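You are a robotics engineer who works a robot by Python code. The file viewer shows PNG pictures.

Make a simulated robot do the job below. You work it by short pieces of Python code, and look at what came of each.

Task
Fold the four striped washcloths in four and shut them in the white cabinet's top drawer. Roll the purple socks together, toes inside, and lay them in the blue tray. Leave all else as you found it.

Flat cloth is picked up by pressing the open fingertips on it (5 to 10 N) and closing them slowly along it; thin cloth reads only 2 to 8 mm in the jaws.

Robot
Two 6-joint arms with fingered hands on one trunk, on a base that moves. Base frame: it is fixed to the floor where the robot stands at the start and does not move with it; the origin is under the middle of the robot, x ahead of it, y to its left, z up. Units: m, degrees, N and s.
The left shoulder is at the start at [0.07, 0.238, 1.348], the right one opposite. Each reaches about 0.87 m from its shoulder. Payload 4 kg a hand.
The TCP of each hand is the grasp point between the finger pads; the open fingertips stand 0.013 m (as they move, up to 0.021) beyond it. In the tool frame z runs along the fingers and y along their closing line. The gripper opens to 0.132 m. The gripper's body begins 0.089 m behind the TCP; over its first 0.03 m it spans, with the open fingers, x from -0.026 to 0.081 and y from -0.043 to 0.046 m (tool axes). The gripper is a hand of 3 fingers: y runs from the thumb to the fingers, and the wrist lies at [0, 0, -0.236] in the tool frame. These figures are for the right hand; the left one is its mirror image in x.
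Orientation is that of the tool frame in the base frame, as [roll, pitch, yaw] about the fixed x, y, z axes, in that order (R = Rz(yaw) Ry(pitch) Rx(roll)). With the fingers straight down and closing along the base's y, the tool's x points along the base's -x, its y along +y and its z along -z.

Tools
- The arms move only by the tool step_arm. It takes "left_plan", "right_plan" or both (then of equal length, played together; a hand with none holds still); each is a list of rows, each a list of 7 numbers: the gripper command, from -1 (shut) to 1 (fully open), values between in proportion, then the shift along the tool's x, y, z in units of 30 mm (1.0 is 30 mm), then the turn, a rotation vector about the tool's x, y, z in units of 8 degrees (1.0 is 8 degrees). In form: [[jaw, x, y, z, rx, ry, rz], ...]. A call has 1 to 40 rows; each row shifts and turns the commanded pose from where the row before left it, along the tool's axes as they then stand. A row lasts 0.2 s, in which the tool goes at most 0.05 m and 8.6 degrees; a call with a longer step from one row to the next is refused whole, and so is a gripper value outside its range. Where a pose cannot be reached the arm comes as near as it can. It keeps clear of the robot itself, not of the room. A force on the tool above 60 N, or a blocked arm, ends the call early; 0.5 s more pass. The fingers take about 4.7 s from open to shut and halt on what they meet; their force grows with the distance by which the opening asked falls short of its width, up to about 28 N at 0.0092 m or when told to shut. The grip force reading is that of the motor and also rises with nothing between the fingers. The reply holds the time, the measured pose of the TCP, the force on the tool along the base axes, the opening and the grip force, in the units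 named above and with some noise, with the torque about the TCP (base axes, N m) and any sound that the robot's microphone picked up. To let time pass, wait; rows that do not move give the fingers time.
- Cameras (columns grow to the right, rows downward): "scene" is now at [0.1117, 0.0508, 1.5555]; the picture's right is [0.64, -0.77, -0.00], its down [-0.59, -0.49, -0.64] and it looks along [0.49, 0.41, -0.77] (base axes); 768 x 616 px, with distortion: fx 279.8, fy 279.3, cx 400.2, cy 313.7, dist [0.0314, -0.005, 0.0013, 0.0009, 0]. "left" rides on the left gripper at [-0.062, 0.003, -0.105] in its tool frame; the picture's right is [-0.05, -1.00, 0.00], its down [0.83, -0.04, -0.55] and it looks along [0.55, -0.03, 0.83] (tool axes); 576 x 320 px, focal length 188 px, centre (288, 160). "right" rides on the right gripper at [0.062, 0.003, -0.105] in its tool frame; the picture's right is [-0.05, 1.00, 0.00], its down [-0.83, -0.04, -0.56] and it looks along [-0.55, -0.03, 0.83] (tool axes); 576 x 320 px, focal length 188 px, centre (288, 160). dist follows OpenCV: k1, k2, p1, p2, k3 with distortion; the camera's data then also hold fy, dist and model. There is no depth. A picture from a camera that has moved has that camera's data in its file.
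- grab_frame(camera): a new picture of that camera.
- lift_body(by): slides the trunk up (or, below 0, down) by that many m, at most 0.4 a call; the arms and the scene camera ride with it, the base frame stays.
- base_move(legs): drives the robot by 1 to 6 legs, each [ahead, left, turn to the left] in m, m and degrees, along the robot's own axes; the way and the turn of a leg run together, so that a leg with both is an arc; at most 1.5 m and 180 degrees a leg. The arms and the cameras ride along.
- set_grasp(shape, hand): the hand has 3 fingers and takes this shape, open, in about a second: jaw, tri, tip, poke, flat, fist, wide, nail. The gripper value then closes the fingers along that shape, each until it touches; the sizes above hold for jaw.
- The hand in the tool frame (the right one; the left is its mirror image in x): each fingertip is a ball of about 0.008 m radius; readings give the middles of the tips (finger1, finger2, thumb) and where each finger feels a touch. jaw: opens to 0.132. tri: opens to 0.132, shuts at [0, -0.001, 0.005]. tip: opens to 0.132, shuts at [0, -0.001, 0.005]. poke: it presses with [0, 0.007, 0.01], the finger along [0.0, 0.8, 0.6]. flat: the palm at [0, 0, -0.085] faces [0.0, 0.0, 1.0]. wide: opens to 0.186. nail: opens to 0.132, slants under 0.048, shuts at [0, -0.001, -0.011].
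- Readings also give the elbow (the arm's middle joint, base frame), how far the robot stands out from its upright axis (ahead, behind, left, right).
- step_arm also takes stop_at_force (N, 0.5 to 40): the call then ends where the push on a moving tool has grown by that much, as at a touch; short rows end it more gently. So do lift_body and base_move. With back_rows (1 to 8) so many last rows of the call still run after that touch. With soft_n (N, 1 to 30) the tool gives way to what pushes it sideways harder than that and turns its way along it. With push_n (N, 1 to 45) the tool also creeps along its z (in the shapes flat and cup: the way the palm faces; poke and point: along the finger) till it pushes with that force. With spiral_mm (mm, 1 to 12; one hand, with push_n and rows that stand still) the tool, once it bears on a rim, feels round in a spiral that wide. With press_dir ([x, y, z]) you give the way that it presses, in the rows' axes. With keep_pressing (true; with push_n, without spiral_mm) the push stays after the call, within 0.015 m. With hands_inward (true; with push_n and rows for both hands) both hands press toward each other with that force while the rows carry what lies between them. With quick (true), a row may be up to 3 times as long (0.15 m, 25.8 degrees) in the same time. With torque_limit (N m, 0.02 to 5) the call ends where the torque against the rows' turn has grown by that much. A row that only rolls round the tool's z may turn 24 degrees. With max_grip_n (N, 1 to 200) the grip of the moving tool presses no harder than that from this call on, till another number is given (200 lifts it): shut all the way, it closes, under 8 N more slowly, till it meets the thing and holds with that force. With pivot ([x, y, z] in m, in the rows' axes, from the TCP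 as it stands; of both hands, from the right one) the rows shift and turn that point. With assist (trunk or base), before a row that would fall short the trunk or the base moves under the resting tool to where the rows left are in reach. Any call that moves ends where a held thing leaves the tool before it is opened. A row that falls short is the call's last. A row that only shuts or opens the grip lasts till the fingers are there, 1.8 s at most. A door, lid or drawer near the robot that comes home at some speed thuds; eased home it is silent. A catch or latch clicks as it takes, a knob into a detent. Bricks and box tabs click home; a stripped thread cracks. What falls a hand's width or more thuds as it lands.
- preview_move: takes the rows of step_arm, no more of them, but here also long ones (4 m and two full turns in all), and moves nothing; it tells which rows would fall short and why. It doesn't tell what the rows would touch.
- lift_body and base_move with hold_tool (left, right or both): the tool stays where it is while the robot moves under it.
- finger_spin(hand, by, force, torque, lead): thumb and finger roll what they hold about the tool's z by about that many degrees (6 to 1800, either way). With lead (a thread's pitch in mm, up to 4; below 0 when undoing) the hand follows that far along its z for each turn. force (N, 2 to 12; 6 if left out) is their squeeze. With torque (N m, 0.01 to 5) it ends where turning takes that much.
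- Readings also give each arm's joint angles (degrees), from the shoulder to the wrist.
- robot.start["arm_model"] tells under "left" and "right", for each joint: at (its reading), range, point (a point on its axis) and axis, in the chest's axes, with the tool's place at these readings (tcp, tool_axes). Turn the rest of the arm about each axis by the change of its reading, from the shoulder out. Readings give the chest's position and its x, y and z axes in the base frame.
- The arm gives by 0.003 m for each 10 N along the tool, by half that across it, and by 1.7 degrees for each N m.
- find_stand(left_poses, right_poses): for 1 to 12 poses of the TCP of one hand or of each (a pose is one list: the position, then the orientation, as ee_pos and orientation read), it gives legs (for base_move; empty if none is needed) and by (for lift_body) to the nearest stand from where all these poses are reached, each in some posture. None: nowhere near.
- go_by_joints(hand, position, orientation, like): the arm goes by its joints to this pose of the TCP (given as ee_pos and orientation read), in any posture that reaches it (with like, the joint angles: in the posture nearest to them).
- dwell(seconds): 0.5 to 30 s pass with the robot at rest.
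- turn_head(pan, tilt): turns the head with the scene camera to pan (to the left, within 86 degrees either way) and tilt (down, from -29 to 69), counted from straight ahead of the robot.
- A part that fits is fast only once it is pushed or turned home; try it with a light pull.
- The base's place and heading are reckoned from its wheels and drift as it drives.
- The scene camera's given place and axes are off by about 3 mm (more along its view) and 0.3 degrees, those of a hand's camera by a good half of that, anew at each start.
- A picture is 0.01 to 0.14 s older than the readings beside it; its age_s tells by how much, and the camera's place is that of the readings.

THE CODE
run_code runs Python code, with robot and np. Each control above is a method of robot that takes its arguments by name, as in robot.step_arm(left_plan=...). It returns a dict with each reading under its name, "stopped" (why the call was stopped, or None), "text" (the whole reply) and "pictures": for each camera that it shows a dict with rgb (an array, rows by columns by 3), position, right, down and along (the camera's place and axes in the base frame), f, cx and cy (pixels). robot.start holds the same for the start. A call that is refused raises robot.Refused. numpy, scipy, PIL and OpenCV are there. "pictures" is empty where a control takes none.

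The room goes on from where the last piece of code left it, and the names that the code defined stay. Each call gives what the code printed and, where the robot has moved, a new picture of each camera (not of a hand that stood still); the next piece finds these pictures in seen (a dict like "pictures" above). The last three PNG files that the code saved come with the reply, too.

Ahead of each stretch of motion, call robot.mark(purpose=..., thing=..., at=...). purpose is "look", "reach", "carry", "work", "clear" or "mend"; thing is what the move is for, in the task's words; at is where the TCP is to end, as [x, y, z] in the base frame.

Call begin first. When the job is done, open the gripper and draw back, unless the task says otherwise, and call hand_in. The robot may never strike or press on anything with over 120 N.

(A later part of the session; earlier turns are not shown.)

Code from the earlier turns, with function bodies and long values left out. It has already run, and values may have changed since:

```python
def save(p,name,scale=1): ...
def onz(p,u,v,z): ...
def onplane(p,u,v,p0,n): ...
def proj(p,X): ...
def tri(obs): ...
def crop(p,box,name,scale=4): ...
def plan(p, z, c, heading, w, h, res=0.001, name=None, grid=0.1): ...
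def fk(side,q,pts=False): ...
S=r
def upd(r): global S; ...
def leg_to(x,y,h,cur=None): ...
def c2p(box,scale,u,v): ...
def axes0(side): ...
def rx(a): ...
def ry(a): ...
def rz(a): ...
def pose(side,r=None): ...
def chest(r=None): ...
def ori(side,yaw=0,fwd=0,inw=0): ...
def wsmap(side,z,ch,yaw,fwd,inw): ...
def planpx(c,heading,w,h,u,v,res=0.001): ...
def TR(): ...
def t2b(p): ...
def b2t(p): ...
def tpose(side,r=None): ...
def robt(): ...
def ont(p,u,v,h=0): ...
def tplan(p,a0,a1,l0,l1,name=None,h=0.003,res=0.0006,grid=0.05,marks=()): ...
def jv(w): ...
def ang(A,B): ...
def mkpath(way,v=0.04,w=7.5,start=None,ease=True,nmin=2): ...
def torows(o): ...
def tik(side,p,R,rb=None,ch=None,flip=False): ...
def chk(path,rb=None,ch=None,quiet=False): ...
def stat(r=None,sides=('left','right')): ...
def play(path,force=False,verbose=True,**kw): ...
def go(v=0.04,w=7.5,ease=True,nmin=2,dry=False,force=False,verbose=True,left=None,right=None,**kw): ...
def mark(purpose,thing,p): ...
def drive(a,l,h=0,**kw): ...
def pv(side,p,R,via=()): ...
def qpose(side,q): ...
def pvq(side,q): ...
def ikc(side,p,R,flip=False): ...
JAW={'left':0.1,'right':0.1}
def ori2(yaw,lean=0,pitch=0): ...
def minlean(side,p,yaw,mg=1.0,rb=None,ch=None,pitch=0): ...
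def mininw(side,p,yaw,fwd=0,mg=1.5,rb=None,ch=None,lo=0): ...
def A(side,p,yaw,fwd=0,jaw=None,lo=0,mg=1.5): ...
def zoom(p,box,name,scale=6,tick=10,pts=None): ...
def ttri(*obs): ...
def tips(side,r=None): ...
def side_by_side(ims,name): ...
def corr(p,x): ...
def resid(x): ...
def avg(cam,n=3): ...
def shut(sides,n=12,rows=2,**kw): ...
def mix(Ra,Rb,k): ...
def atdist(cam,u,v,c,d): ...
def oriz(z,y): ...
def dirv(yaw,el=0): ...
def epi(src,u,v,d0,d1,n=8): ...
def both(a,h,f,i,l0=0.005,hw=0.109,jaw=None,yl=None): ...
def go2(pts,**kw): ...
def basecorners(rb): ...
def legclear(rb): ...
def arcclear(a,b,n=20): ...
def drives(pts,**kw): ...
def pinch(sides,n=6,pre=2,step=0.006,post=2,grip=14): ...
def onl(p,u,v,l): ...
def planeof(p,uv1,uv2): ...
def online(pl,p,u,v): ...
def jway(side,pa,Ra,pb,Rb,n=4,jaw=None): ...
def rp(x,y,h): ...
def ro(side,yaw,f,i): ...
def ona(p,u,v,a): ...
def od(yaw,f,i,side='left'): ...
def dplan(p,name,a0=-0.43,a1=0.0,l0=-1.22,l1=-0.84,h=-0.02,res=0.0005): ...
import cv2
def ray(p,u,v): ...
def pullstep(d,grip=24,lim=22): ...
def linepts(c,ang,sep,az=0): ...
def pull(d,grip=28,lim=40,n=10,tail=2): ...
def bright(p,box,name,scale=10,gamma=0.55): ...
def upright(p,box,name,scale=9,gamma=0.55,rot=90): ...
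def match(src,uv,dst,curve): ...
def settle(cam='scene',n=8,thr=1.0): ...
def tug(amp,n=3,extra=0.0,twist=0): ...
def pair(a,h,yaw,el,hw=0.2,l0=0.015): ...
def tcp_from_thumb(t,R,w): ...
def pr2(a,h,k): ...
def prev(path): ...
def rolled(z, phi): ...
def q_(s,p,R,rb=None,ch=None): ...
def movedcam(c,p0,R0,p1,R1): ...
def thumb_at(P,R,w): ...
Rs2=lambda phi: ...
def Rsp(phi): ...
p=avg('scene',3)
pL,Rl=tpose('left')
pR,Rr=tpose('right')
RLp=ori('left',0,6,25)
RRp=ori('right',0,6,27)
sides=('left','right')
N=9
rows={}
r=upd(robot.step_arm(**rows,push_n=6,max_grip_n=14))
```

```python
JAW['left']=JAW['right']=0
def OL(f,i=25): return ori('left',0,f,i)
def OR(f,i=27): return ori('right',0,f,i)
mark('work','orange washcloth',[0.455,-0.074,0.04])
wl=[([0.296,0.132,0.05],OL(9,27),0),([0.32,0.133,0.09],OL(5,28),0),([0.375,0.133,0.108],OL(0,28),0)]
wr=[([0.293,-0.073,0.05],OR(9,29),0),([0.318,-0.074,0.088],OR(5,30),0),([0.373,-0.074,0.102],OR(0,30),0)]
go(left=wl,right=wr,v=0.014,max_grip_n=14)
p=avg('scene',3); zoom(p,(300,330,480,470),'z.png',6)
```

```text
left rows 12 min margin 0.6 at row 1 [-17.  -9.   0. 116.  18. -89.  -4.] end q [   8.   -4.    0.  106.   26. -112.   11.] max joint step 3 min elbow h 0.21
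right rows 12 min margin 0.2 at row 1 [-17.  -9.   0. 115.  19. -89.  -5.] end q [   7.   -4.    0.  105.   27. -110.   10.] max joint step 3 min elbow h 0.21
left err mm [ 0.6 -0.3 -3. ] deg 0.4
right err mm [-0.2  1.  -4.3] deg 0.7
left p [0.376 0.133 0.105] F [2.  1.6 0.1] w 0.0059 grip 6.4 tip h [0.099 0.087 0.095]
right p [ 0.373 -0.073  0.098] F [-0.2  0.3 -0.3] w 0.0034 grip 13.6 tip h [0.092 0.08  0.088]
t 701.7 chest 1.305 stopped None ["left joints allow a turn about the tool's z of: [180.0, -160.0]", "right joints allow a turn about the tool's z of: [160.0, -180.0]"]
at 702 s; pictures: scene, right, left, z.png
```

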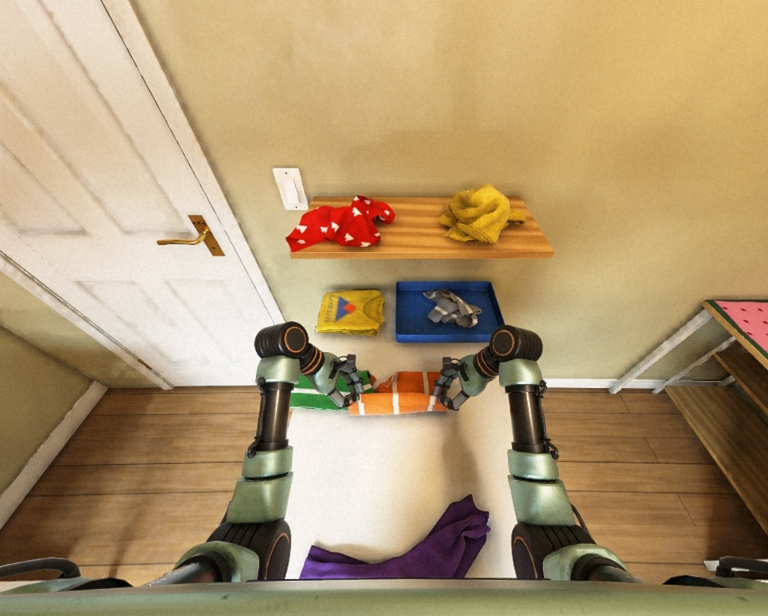

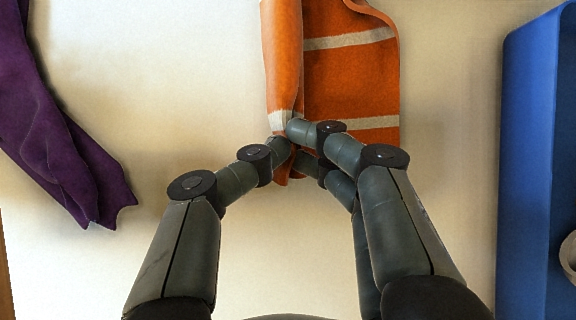

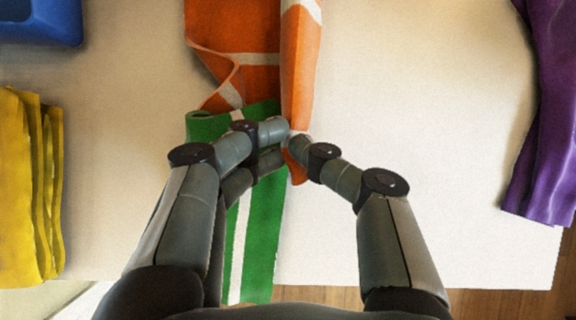

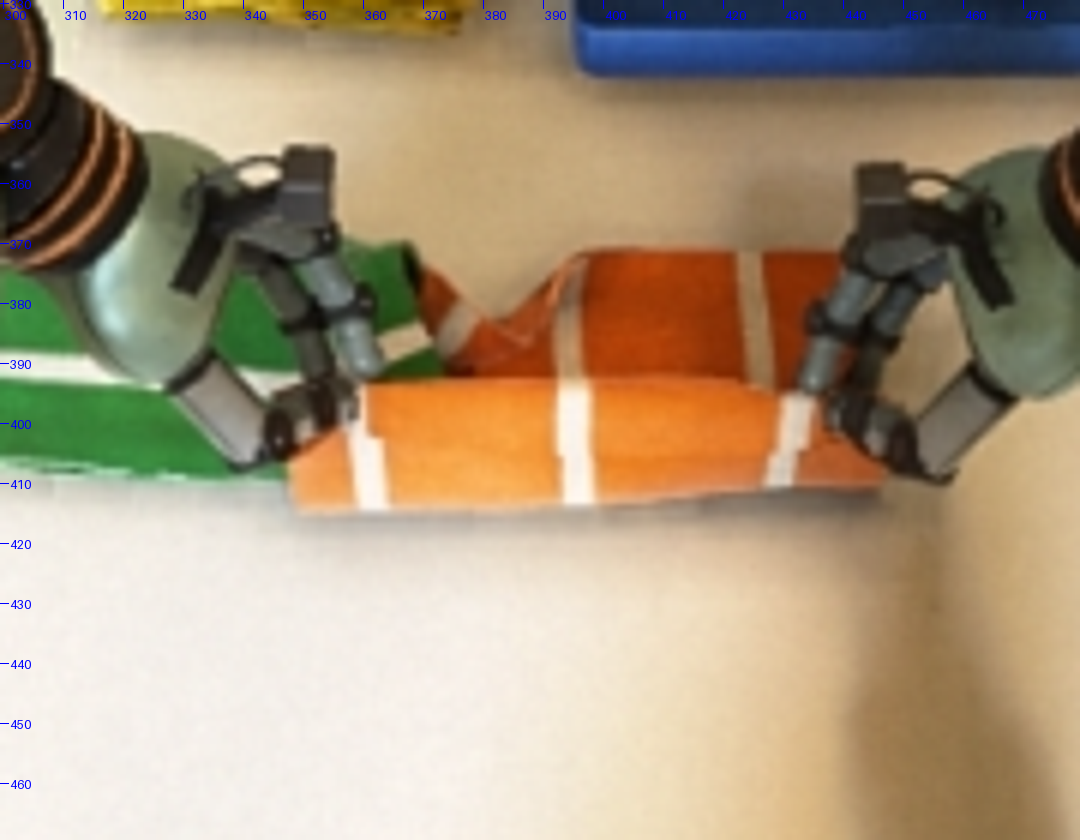

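```python
wl=[([0.42,0.134,0.097],OL(-3,27),0),([0.452,0.134,0.074],OL(-6,26),0)]
wr=[([0.42,-0.075,0.078],OR(-3,29),0),([0.452,-0.075,0.044],OR(-6,28),0)]
go(left=wl,right=wr,v=0.012,max_grip_n=14)
p=avg('scene',3); zoom(p,(300,330,480,470),'z.png',6)
save(avg('left',2),'l.png',2); save(avg('right',2),'r.png',2)
```

```text
left rows 11 min margin 3.7 at row 1 [   9.   -4.    0.  104.   26. -111.   11.] end q [  24.   -3.    0.   78.   24. -106.    9.] max joint step 3 min elbow h 0.22
right rows 11 min margin 4.8 at row 1 [   8.   -5.    0.  103.   27. -109.   10.] end q [  24.   -3.    0.   72.   25. -100.    7.] max joint step 4 min elbow h 0.21
left err mm [-0.   0.3 -0.1] deg 0.6
right err mm [0.5 0.6 0.2] deg 0.4
left p [0.452 0.134 0.074] F [ 1.2 -0.2 -0.3] w 0.0025 grip 14.2 tip h [0.067 0.055 0.064]
right p [ 0.453 -0.074  0.044] F [-0.1  2.4  0.4] w 0.0034 grip 13.8 tip h [0.038 0.026 0.035]
t 704.4 chest 1.305 stopped None ["left joints allow a turn about the tool's z of: [180.0, -160.0]", "right joints allow a turn about the tool's z of: [160.0, -180.0]"]
at 704 s; pictures: scene, right, left, z.png, l.png, r.png
```

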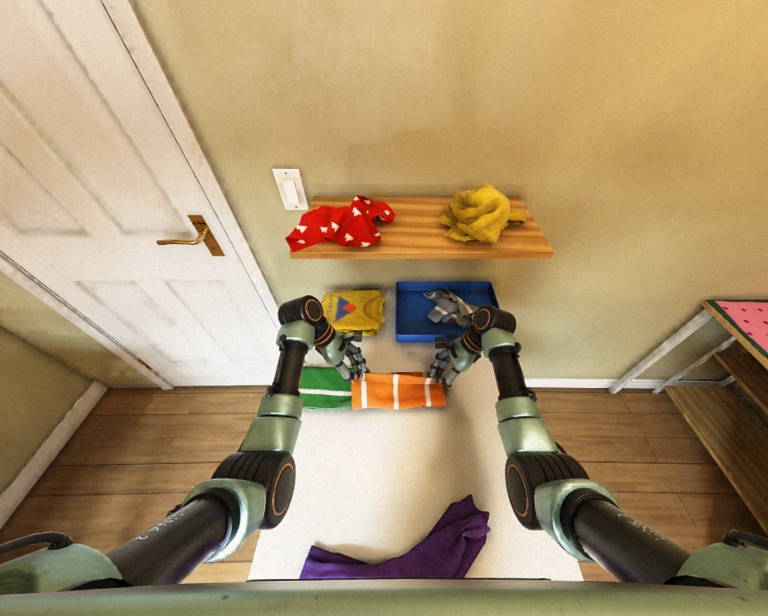

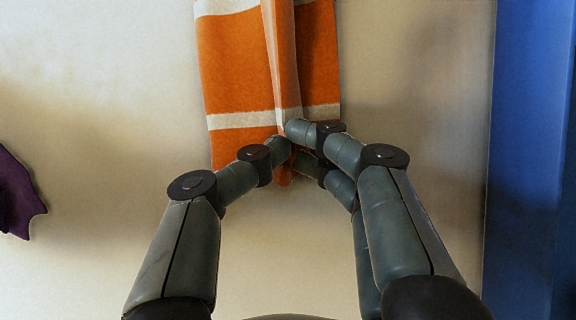

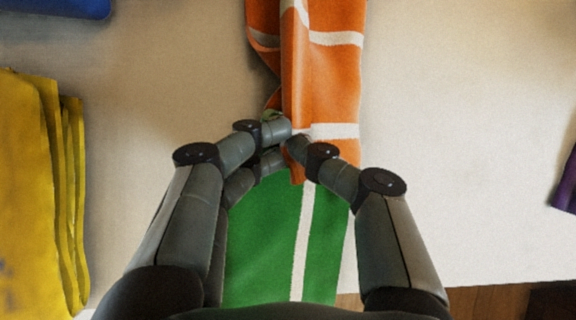

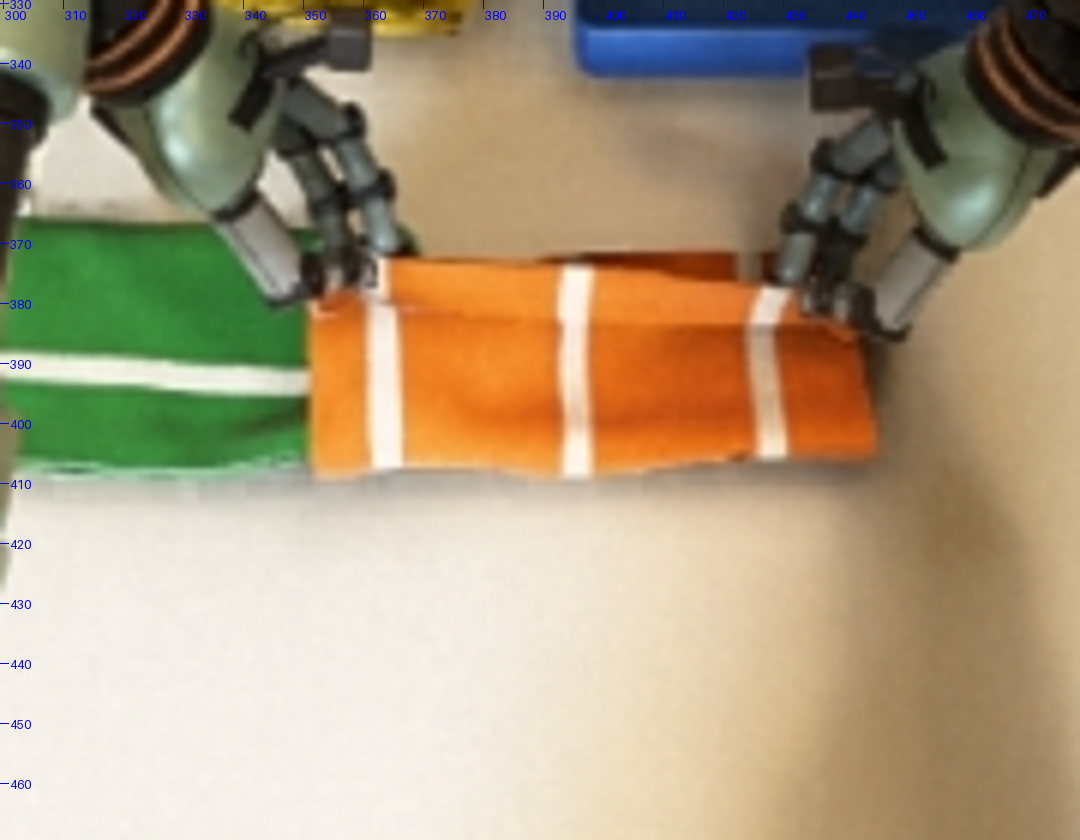

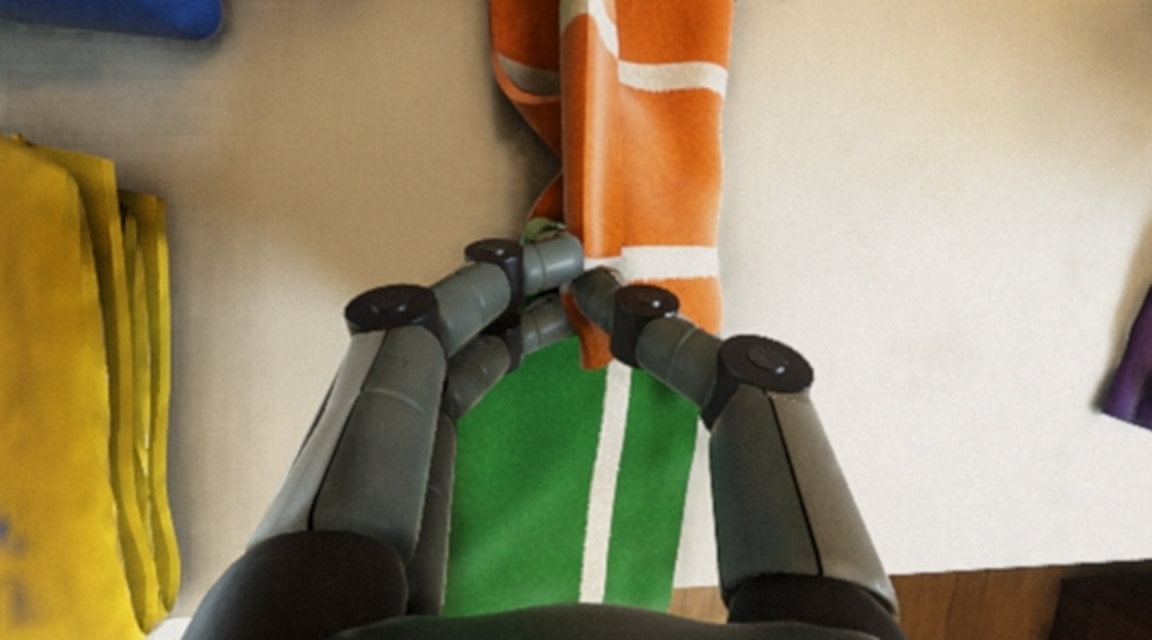

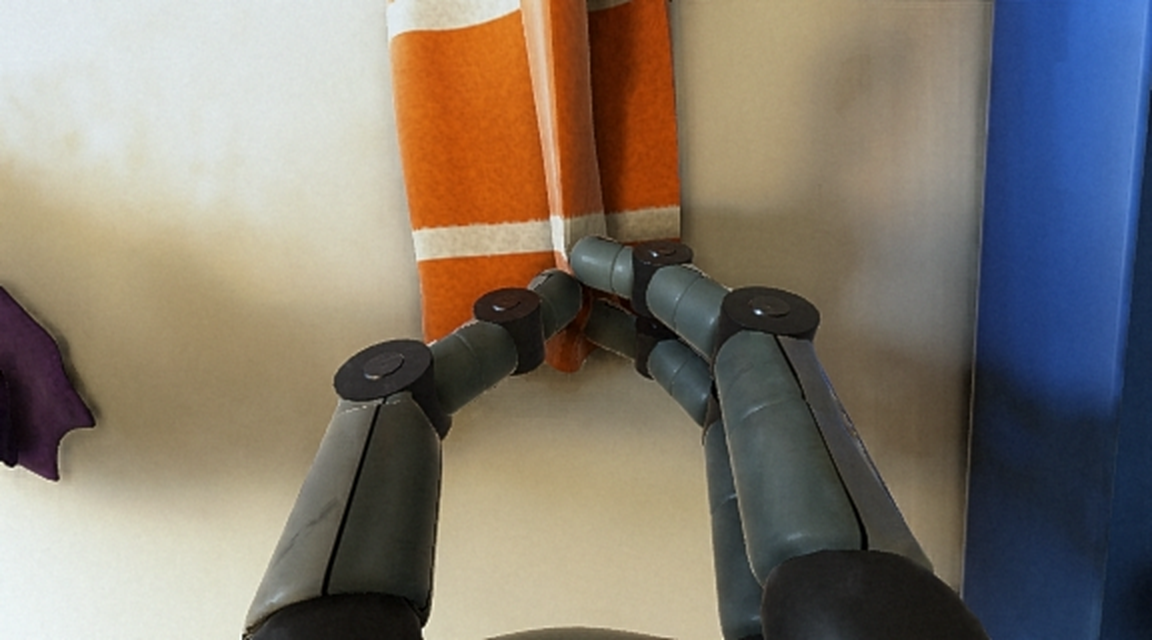

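```python
mark('clear','orange washcloth',[0.42,-0.10,0.12])
wl=[([0.449,0.134,0.072],OL(-6,26),0),([0.449,0.134,0.074],OL(-6,26),0.02),([0.449,0.136,0.085],OL(-5,26),0.04),([0.43,0.17,0.13],OL(5,26),0.04)]
wr=[([0.445,-0.075,0.038],OR(-6,28),0),([0.445,-0.075,0.04],OR(-6,28),0.02),([0.445,-0.077,0.055],OR(-5,28),0.04),([0.43,-0.10,0.11],OR(5,28),0.04)]
go(left=wl,right=wr,v=0.015)
p=avg('scene',3); zoom(p,(280,330,480,470),'z.png',6)
save(avg('left',2),'l.png',2); save(avg('right',2),'r.png',2)
```

```text
left rows 13 min margin 6.1 at row 13 [  16.    2.    0.  101.   30. -109.   10.] end q [  16.    2.    0.  101.   30. -109.   10.] max joint step 5 min elbow h 0.23
right rows 13 min margin 7.3 at row 9 [  20.   -3.    0.   82.   26. -102.    7.] end q [  14.   -0.    0.   98.   29. -105.    8.] max joint step 5 min elbow h 0.22
left err mm [-0.  -0.2 -0.2] deg 0.8
right err mm [-0.1 -1.1 -0.2] deg 0.4
left p [0.43 0.17 0.13] F [1.7 1.7 0.3] w 0.04 grip 0.0 tip h [0.124 0.114 0.116]
right p [ 0.43  -0.101  0.11 ] F [-0.2  0.1 -0.2] w 0.0398 grip 0.1 tip h [0.106 0.095 0.096]
t 707.9 chest 1.305 stopped None ["left joints allow a turn about the tool's z of: [180.0, -160.0]", "right joints allow a turn about the tool's z of: [160.0, -180.0]"]
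at 708 s; pictures: scene, right, left, z.png, l.png, r.png
```

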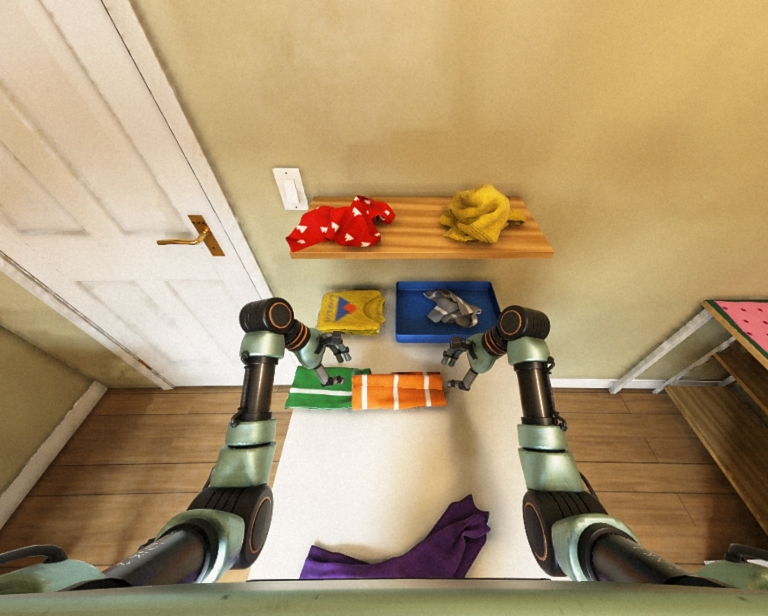

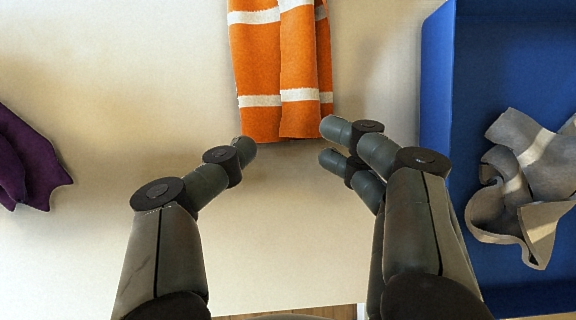

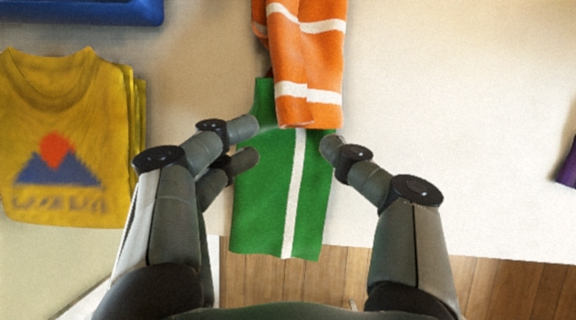

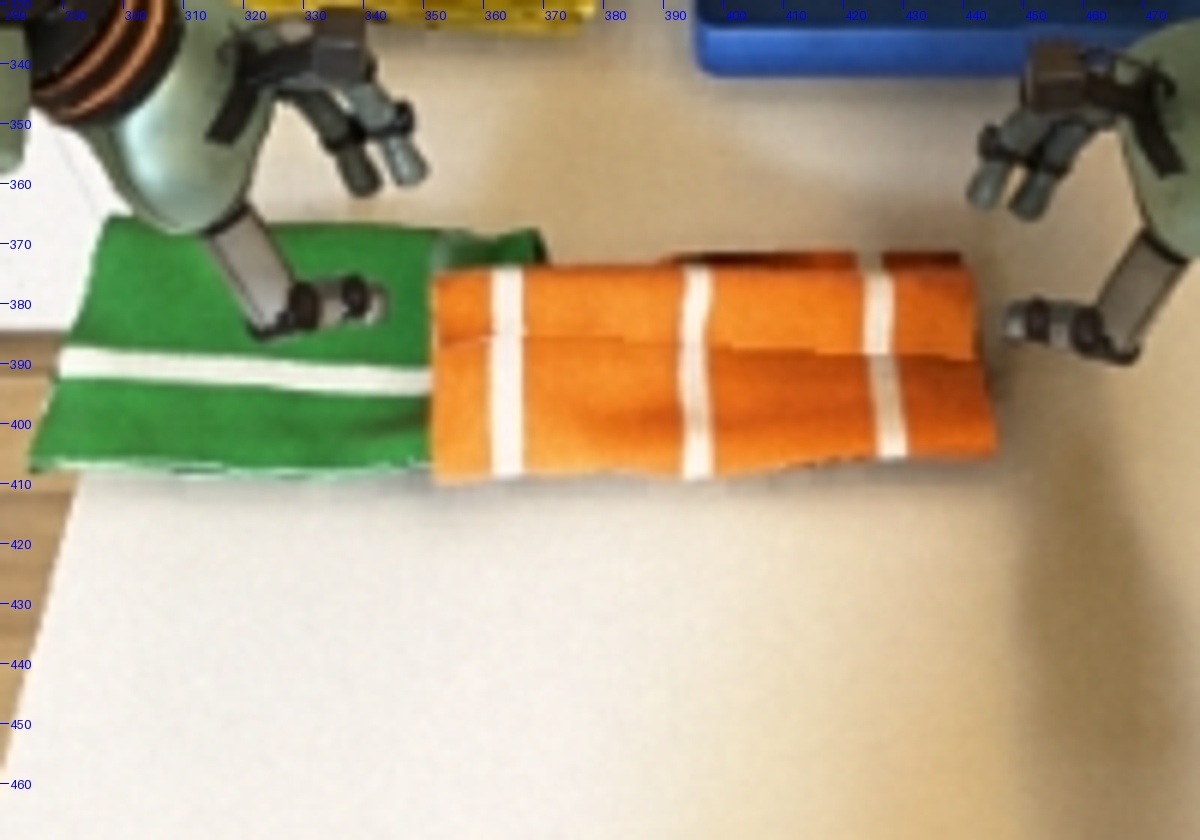

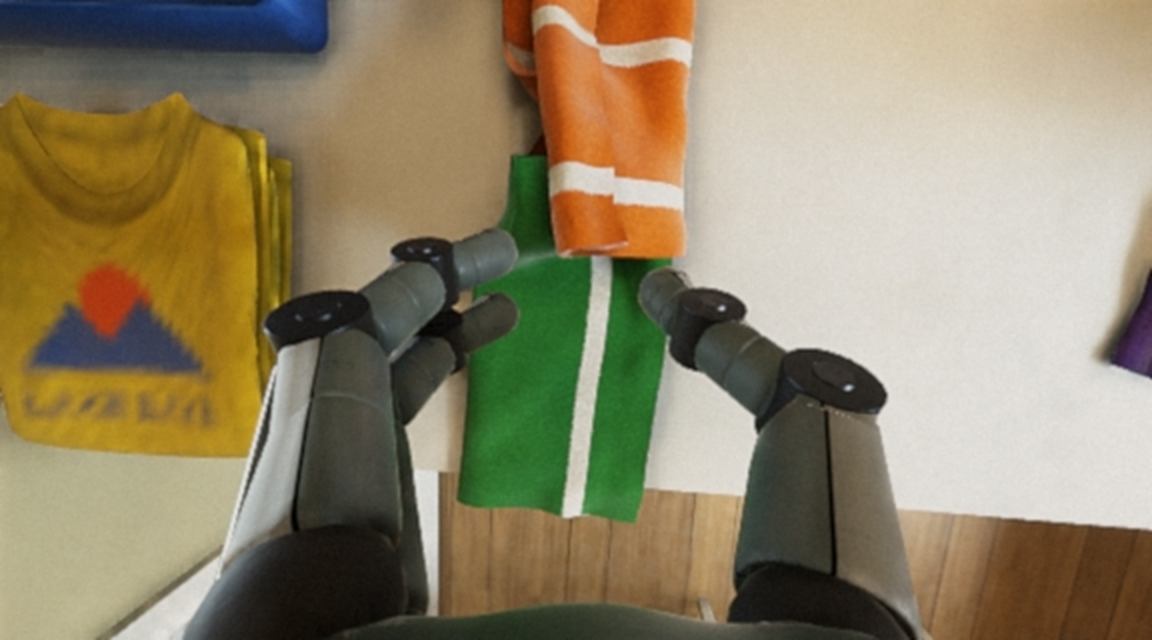

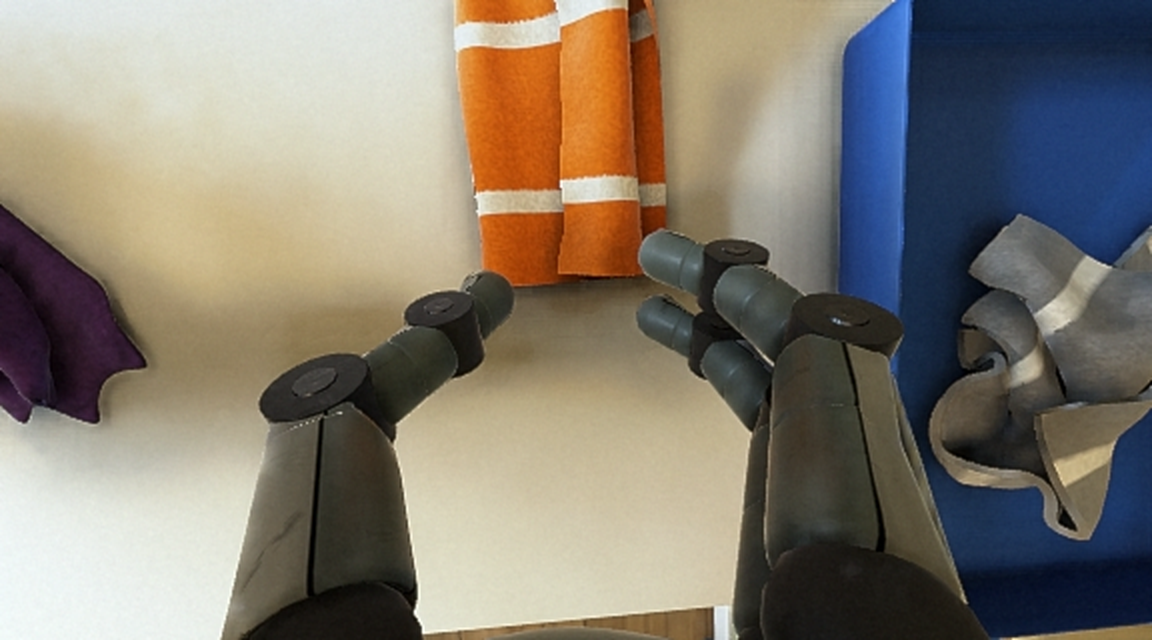

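```python
ps=avg('scene',5); pl=avg('left',4); pr=avg('right',4)
zoom(pl,(235,0,365,150),'l.png',7); zoom(pr,(215,0,345,150),'r.png',7); zoom(ps,(340,360,455,420),'z.png',10)
```

```text
at 708 s; pictures: l.png, r.png, z.png
```

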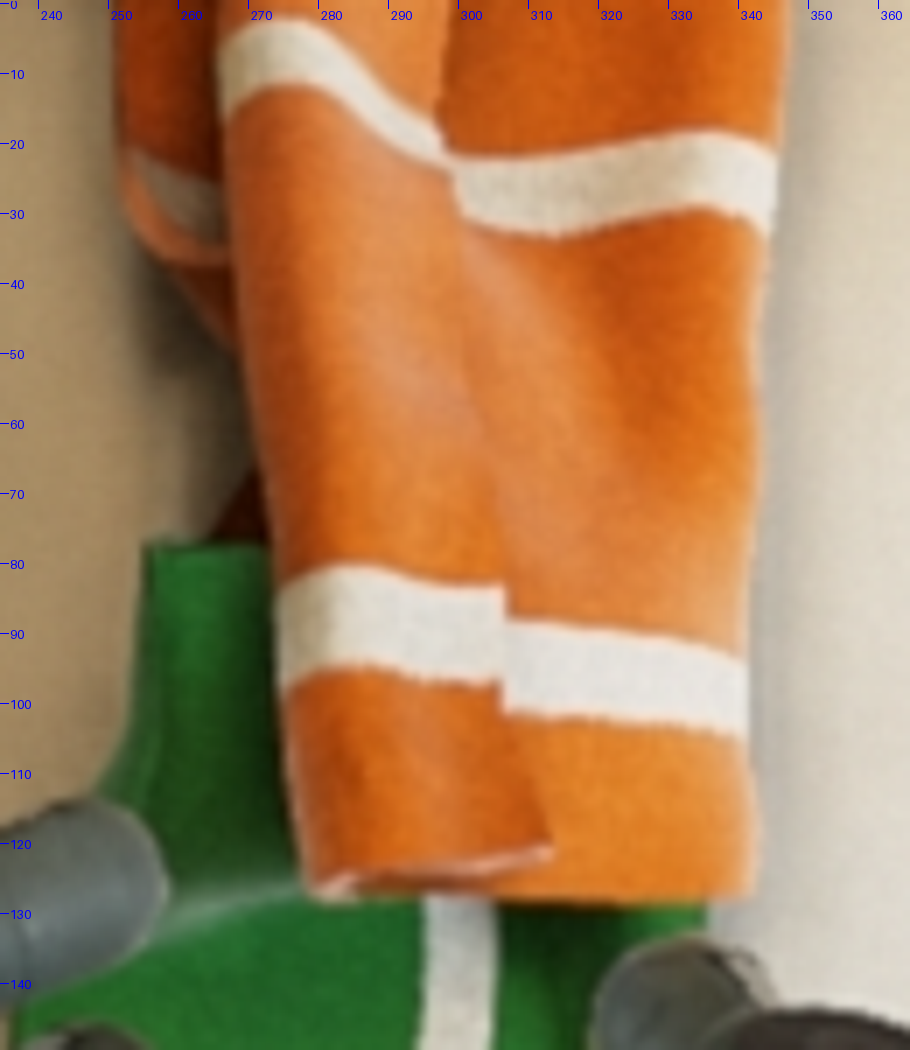

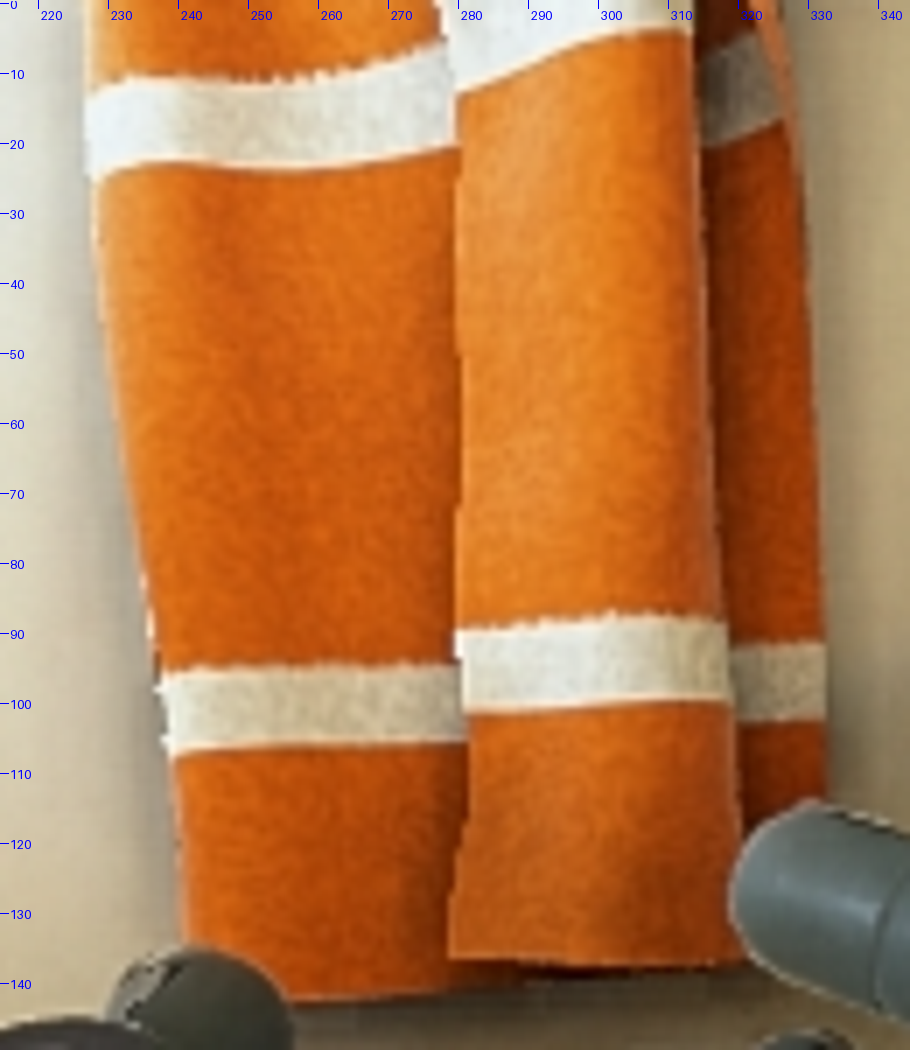

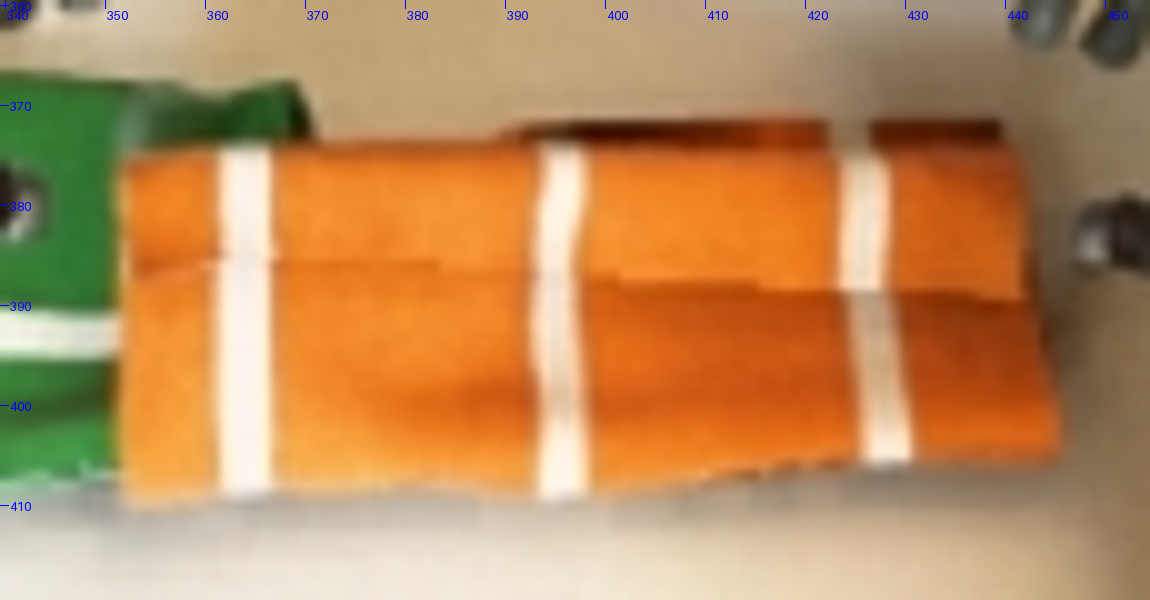

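```python
for n,a in dict(O2=((pl,313,121.5),(ps,352.3,387)),
  s1edge=((pl,306.3,90),(ps,364,385.3)), s1hemfold=((pl,274.5,91),(ps,364,374)), s1fold=((pl,341,99),(ps,364,409)),
  s2edge=((pl,298,21),(pr,278.5,5),(ps,395,386.5)), s2fold=((pl,345,26),(pr,227,18),(ps,395.8,409.3)),
  s3edge=((pr,280,95.5),(ps,425.5,388.5)), s3hemfold=((pr,318.5,93.5),(ps,426,375)), s3fold=((pr,238.5,101),(ps,428,405.7)),
  O4=((pr,278.5,136.3),(ps,441.7,389.3)), s3low=((pr,332,97),(ps,424.3,371.5))).items():
    X,e=ttri(*a); print(n,np.round(X,3),np.round(e,1))
```

```text
O2 [0.411 0.148 0.067] [1.3 0.5]
s1edge [0.419 0.119 0.062] [1.6 0.6]
s1hemfold [0.449 0.122 0.067] [1.  0.3]
s1fold [0.375 0.118 0.015] [2.4 1.1]
s2edge [0.431 0.04  0.03 ] [0.8 0.9 0.3]
s2fold [0.377 0.037 0.014] [2.7 2.1 1.1]
s3edge [ 0.428 -0.045  0.023] [0.2 0.1]
s3hemfold [ 0.468 -0.047  0.03 ] [1.5 0.5]
s3fold [ 0.382 -0.049  0.017] [0.4 0.1]
O4 [ 0.424 -0.089  0.027] [0.2 0.1]
s3low [ 0.489 -0.046  0.01 ] [0. 0.]
at 708 s; pictures: none, as the robot has not moved
```

```python
def Rsp(phi,el=-32): return rolled(dirv(88,el),phi)
PT=np.array([0.389,-0.052,0.0175]); R0=Rsp(-27)
mark('mend','orange washcloth',thumb_at(PT,R0,0.004))
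go(right=[(thumb_at(PT+[0,-0.02,0.05],R0,0.004),R0,0.004),(thumb_at(PT+[0,0,0.02],R0,0.004),R0,0.004)],v=0.025,nmin=5)
r=go(right=[(thumb_at(PT+[0,0,-0.006],R0,0.004),R0,0.004)],v=0.005,ease=False,stop_at_force=3)
print(tips('right'))
save(avg('right',2),'r.png',2)
```

```text
right rows 9 min margin 10.4 at row 1 [  13.    1.    0.   98.   32. -104.    8.] end q [  9.   6.   0.  78.  64. -87. -29.] max joint step 8 min elbow h 0.22
right err mm [ 0.5  0.3 -0.1] deg 0.5
right p [ 0.399 -0.053  0.044] F [ 0.5 -0.3 -0.7] w 0.0059 grip 2.8 tip h [0.046 0.027 0.035]
t 710.1 chest 1.305 stopped None ["right joints allow a turn about the tool's z of: [200.0, -140.0]"]
right rows 6 min margin 14.5 at row 6 [ 10.   5.   0.  72.  63. -85. -34.] end q [ 10.   5.   0.  72.  63. -85. -34.] max joint step 1 min elbow h 0.22
right err mm [-0.1 -0.5  5. ] deg 0.3
right p [ 0.399 -0.054  0.023] F [-0.1 -0.4  1.8] w 0.0034 grip 0.1 tip h [0.025 0.007 0.008]
t 712.0 chest 1.305 stopped stopped in row 6 (right hand): the force on the tool changed by as much as was asked; the commanded pose now lies on the row's line, as far along as the tool got ["right joints allow a turn about the tool's z of: [200.0, -140.0]", "stopped in row 6 (right hand): the force on the tool changed by as much as was asked; the commanded pose now lies on the row's line, as far along as the tool got"]
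[[ 0.402 -0.041  0.033]
 [ 0.413 -0.053  0.015]
 [ 0.389 -0.052  0.016]]
at 712 s; pictures: scene, right, r.png
```

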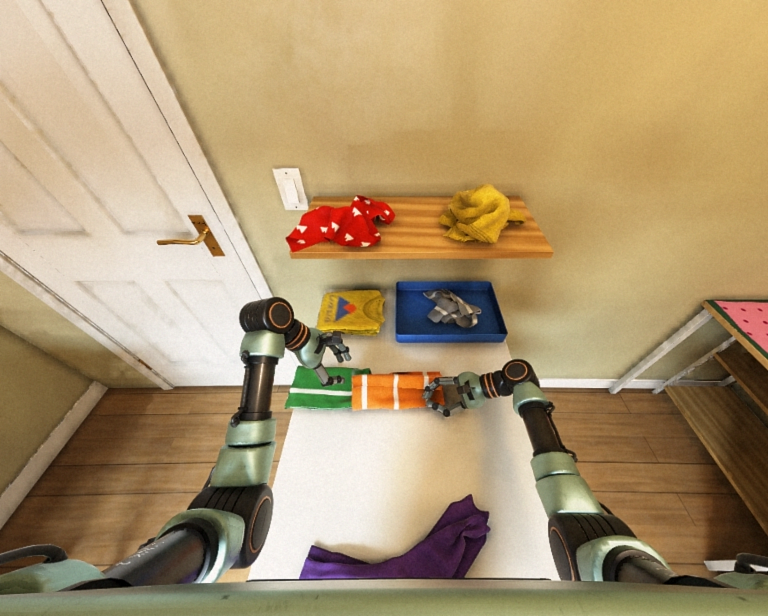

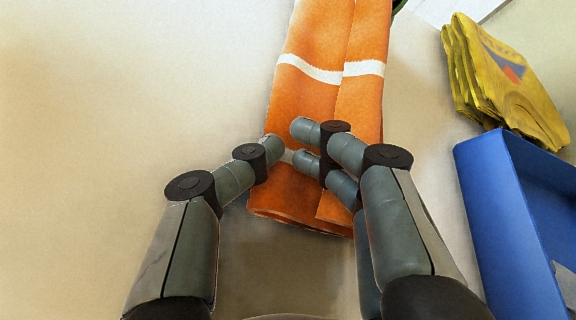

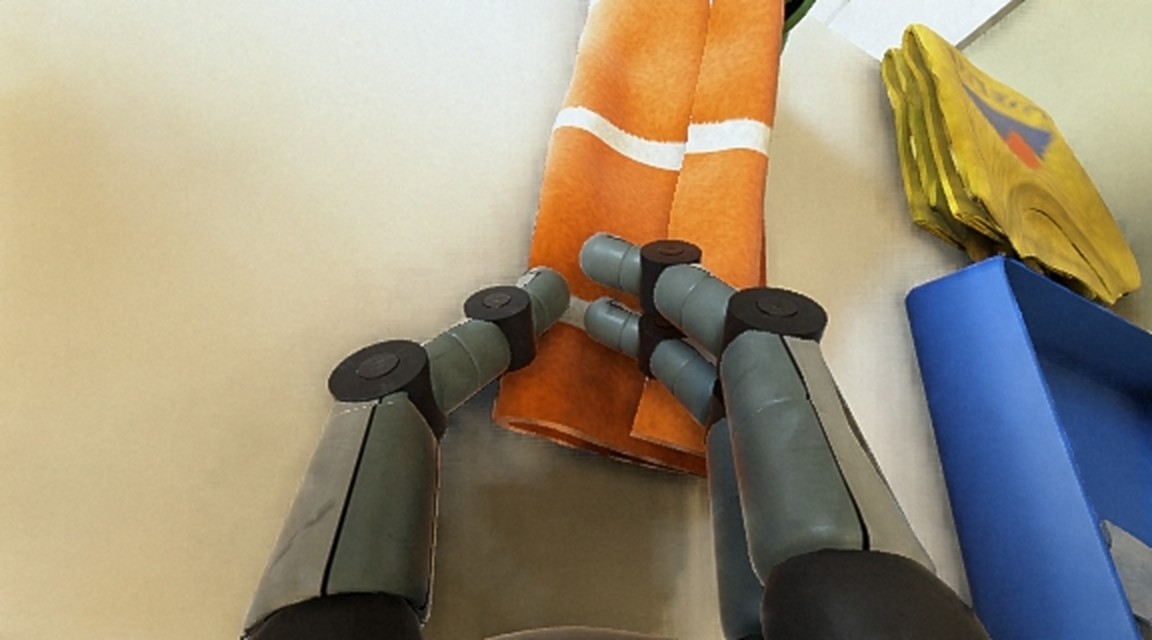

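```python
PT=np.array([0.390,-0.052,0.0135])
way=[(thumb_at(PT,Rsp(ph),w),Rsp(ph),w) for w,ph in ((0.006,-31),(0.023,-23),(0.053,-14),(0.083,-10),(0.105,-8))]
go(right=way,v=0.003,w=2,ease=False); print(tips('right'))
p=avg('scene',3); zoom(p,(280,330,480,470),'z.png',6)
save(avg('right',2),'r.png',2); save(avg('left',2),'l.png',2)
```

```text
right rows 20 min margin 14.1 at row 11 [ 15.   5.   0.  66.  63. -85. -22.] end q [ 21.   5.   0.  58.  63. -84. -18.] max joint step 2 min elbow h 0.22
right err mm [-1.  -0.   1.2] deg 0.6
right p [ 0.45  -0.053  0.024] F [-0.1  0.5  3.6] w 0.1064 grip 0.0 tip h [0.029 0.009 0.006]
t 716.5 chest 1.305 stopped None ["right joints allow a turn about the tool's z of: [190.0, -150.0]"]
[[ 0.508 -0.039  0.037]
 [ 0.511 -0.051  0.017]
 [ 0.384 -0.053  0.015]]
at 716 s; pictures: scene, right, z.png, r.png, l.png
```

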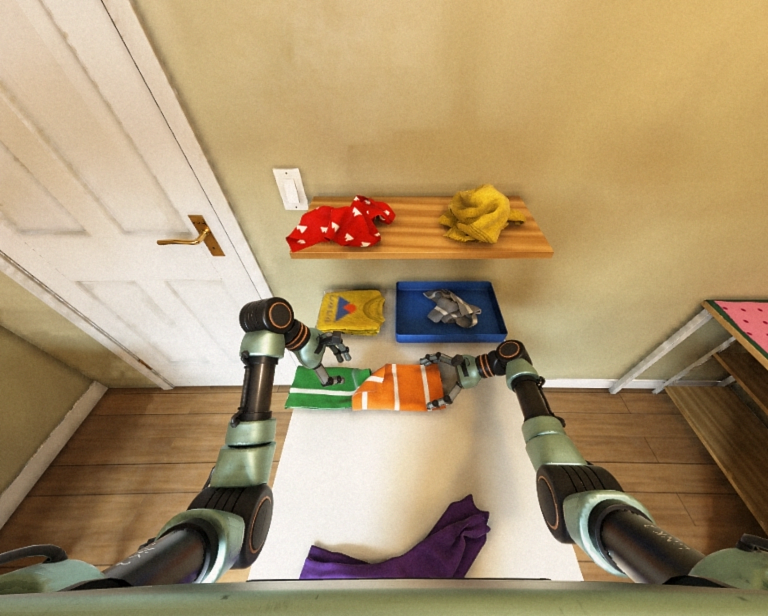

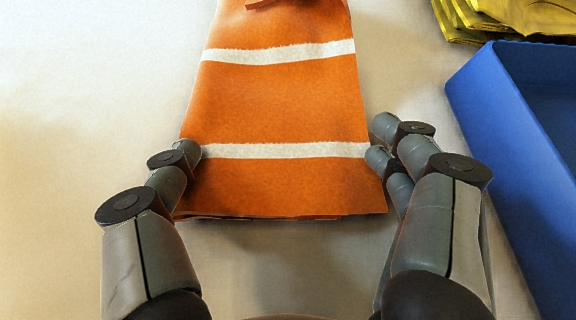

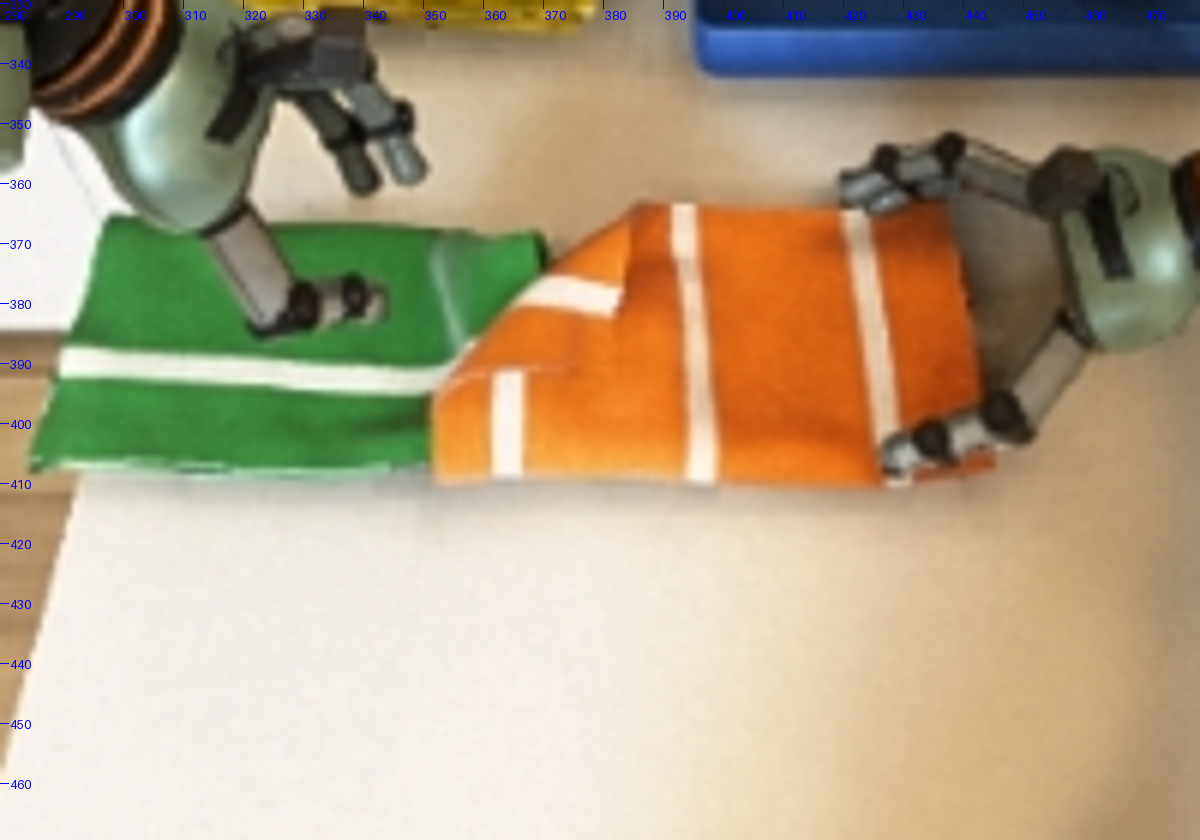

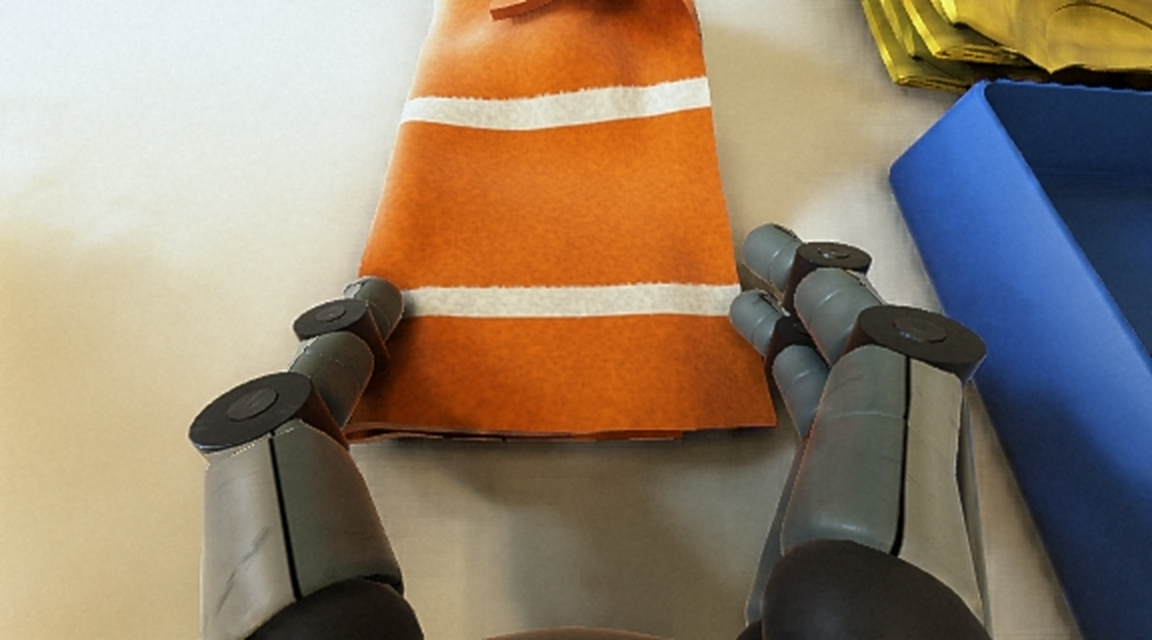

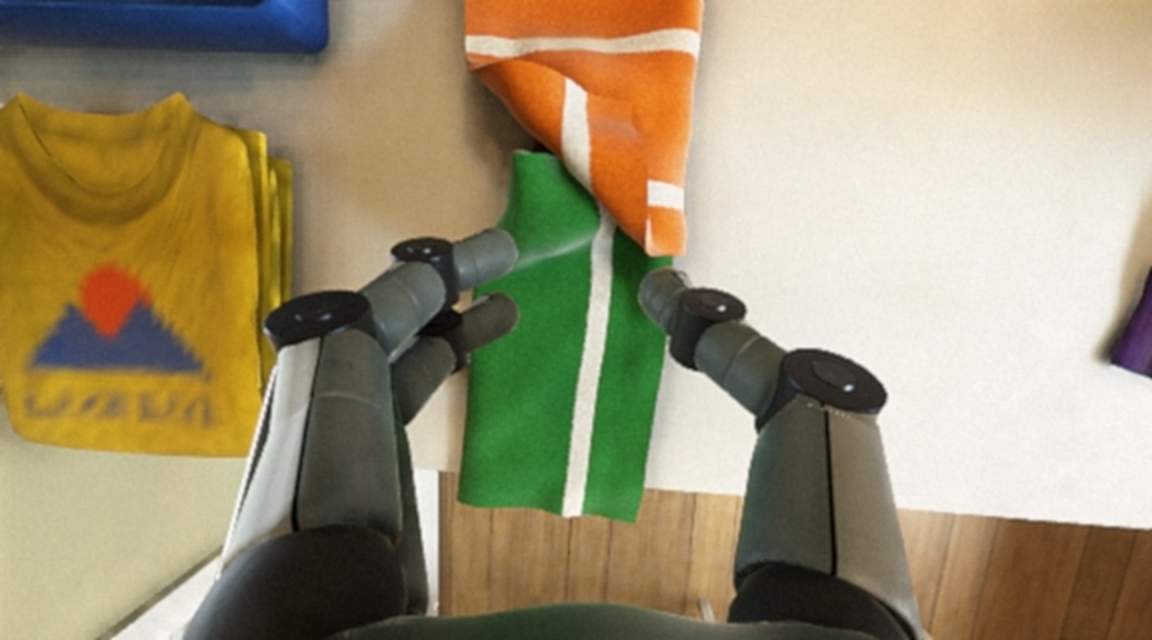

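```python
ps=avg('scene',5); pl=avg('left',4); pr=avg('right',4)
zoom(pl,(225,0,365,140),'l.png',7); zoom(pr,(205,0,365,80),'r.png',7); zoom(ps,(340,355,415,420),'z.png',14)
```

```text
at 716 s; pictures: l.png, r.png, z.png
```

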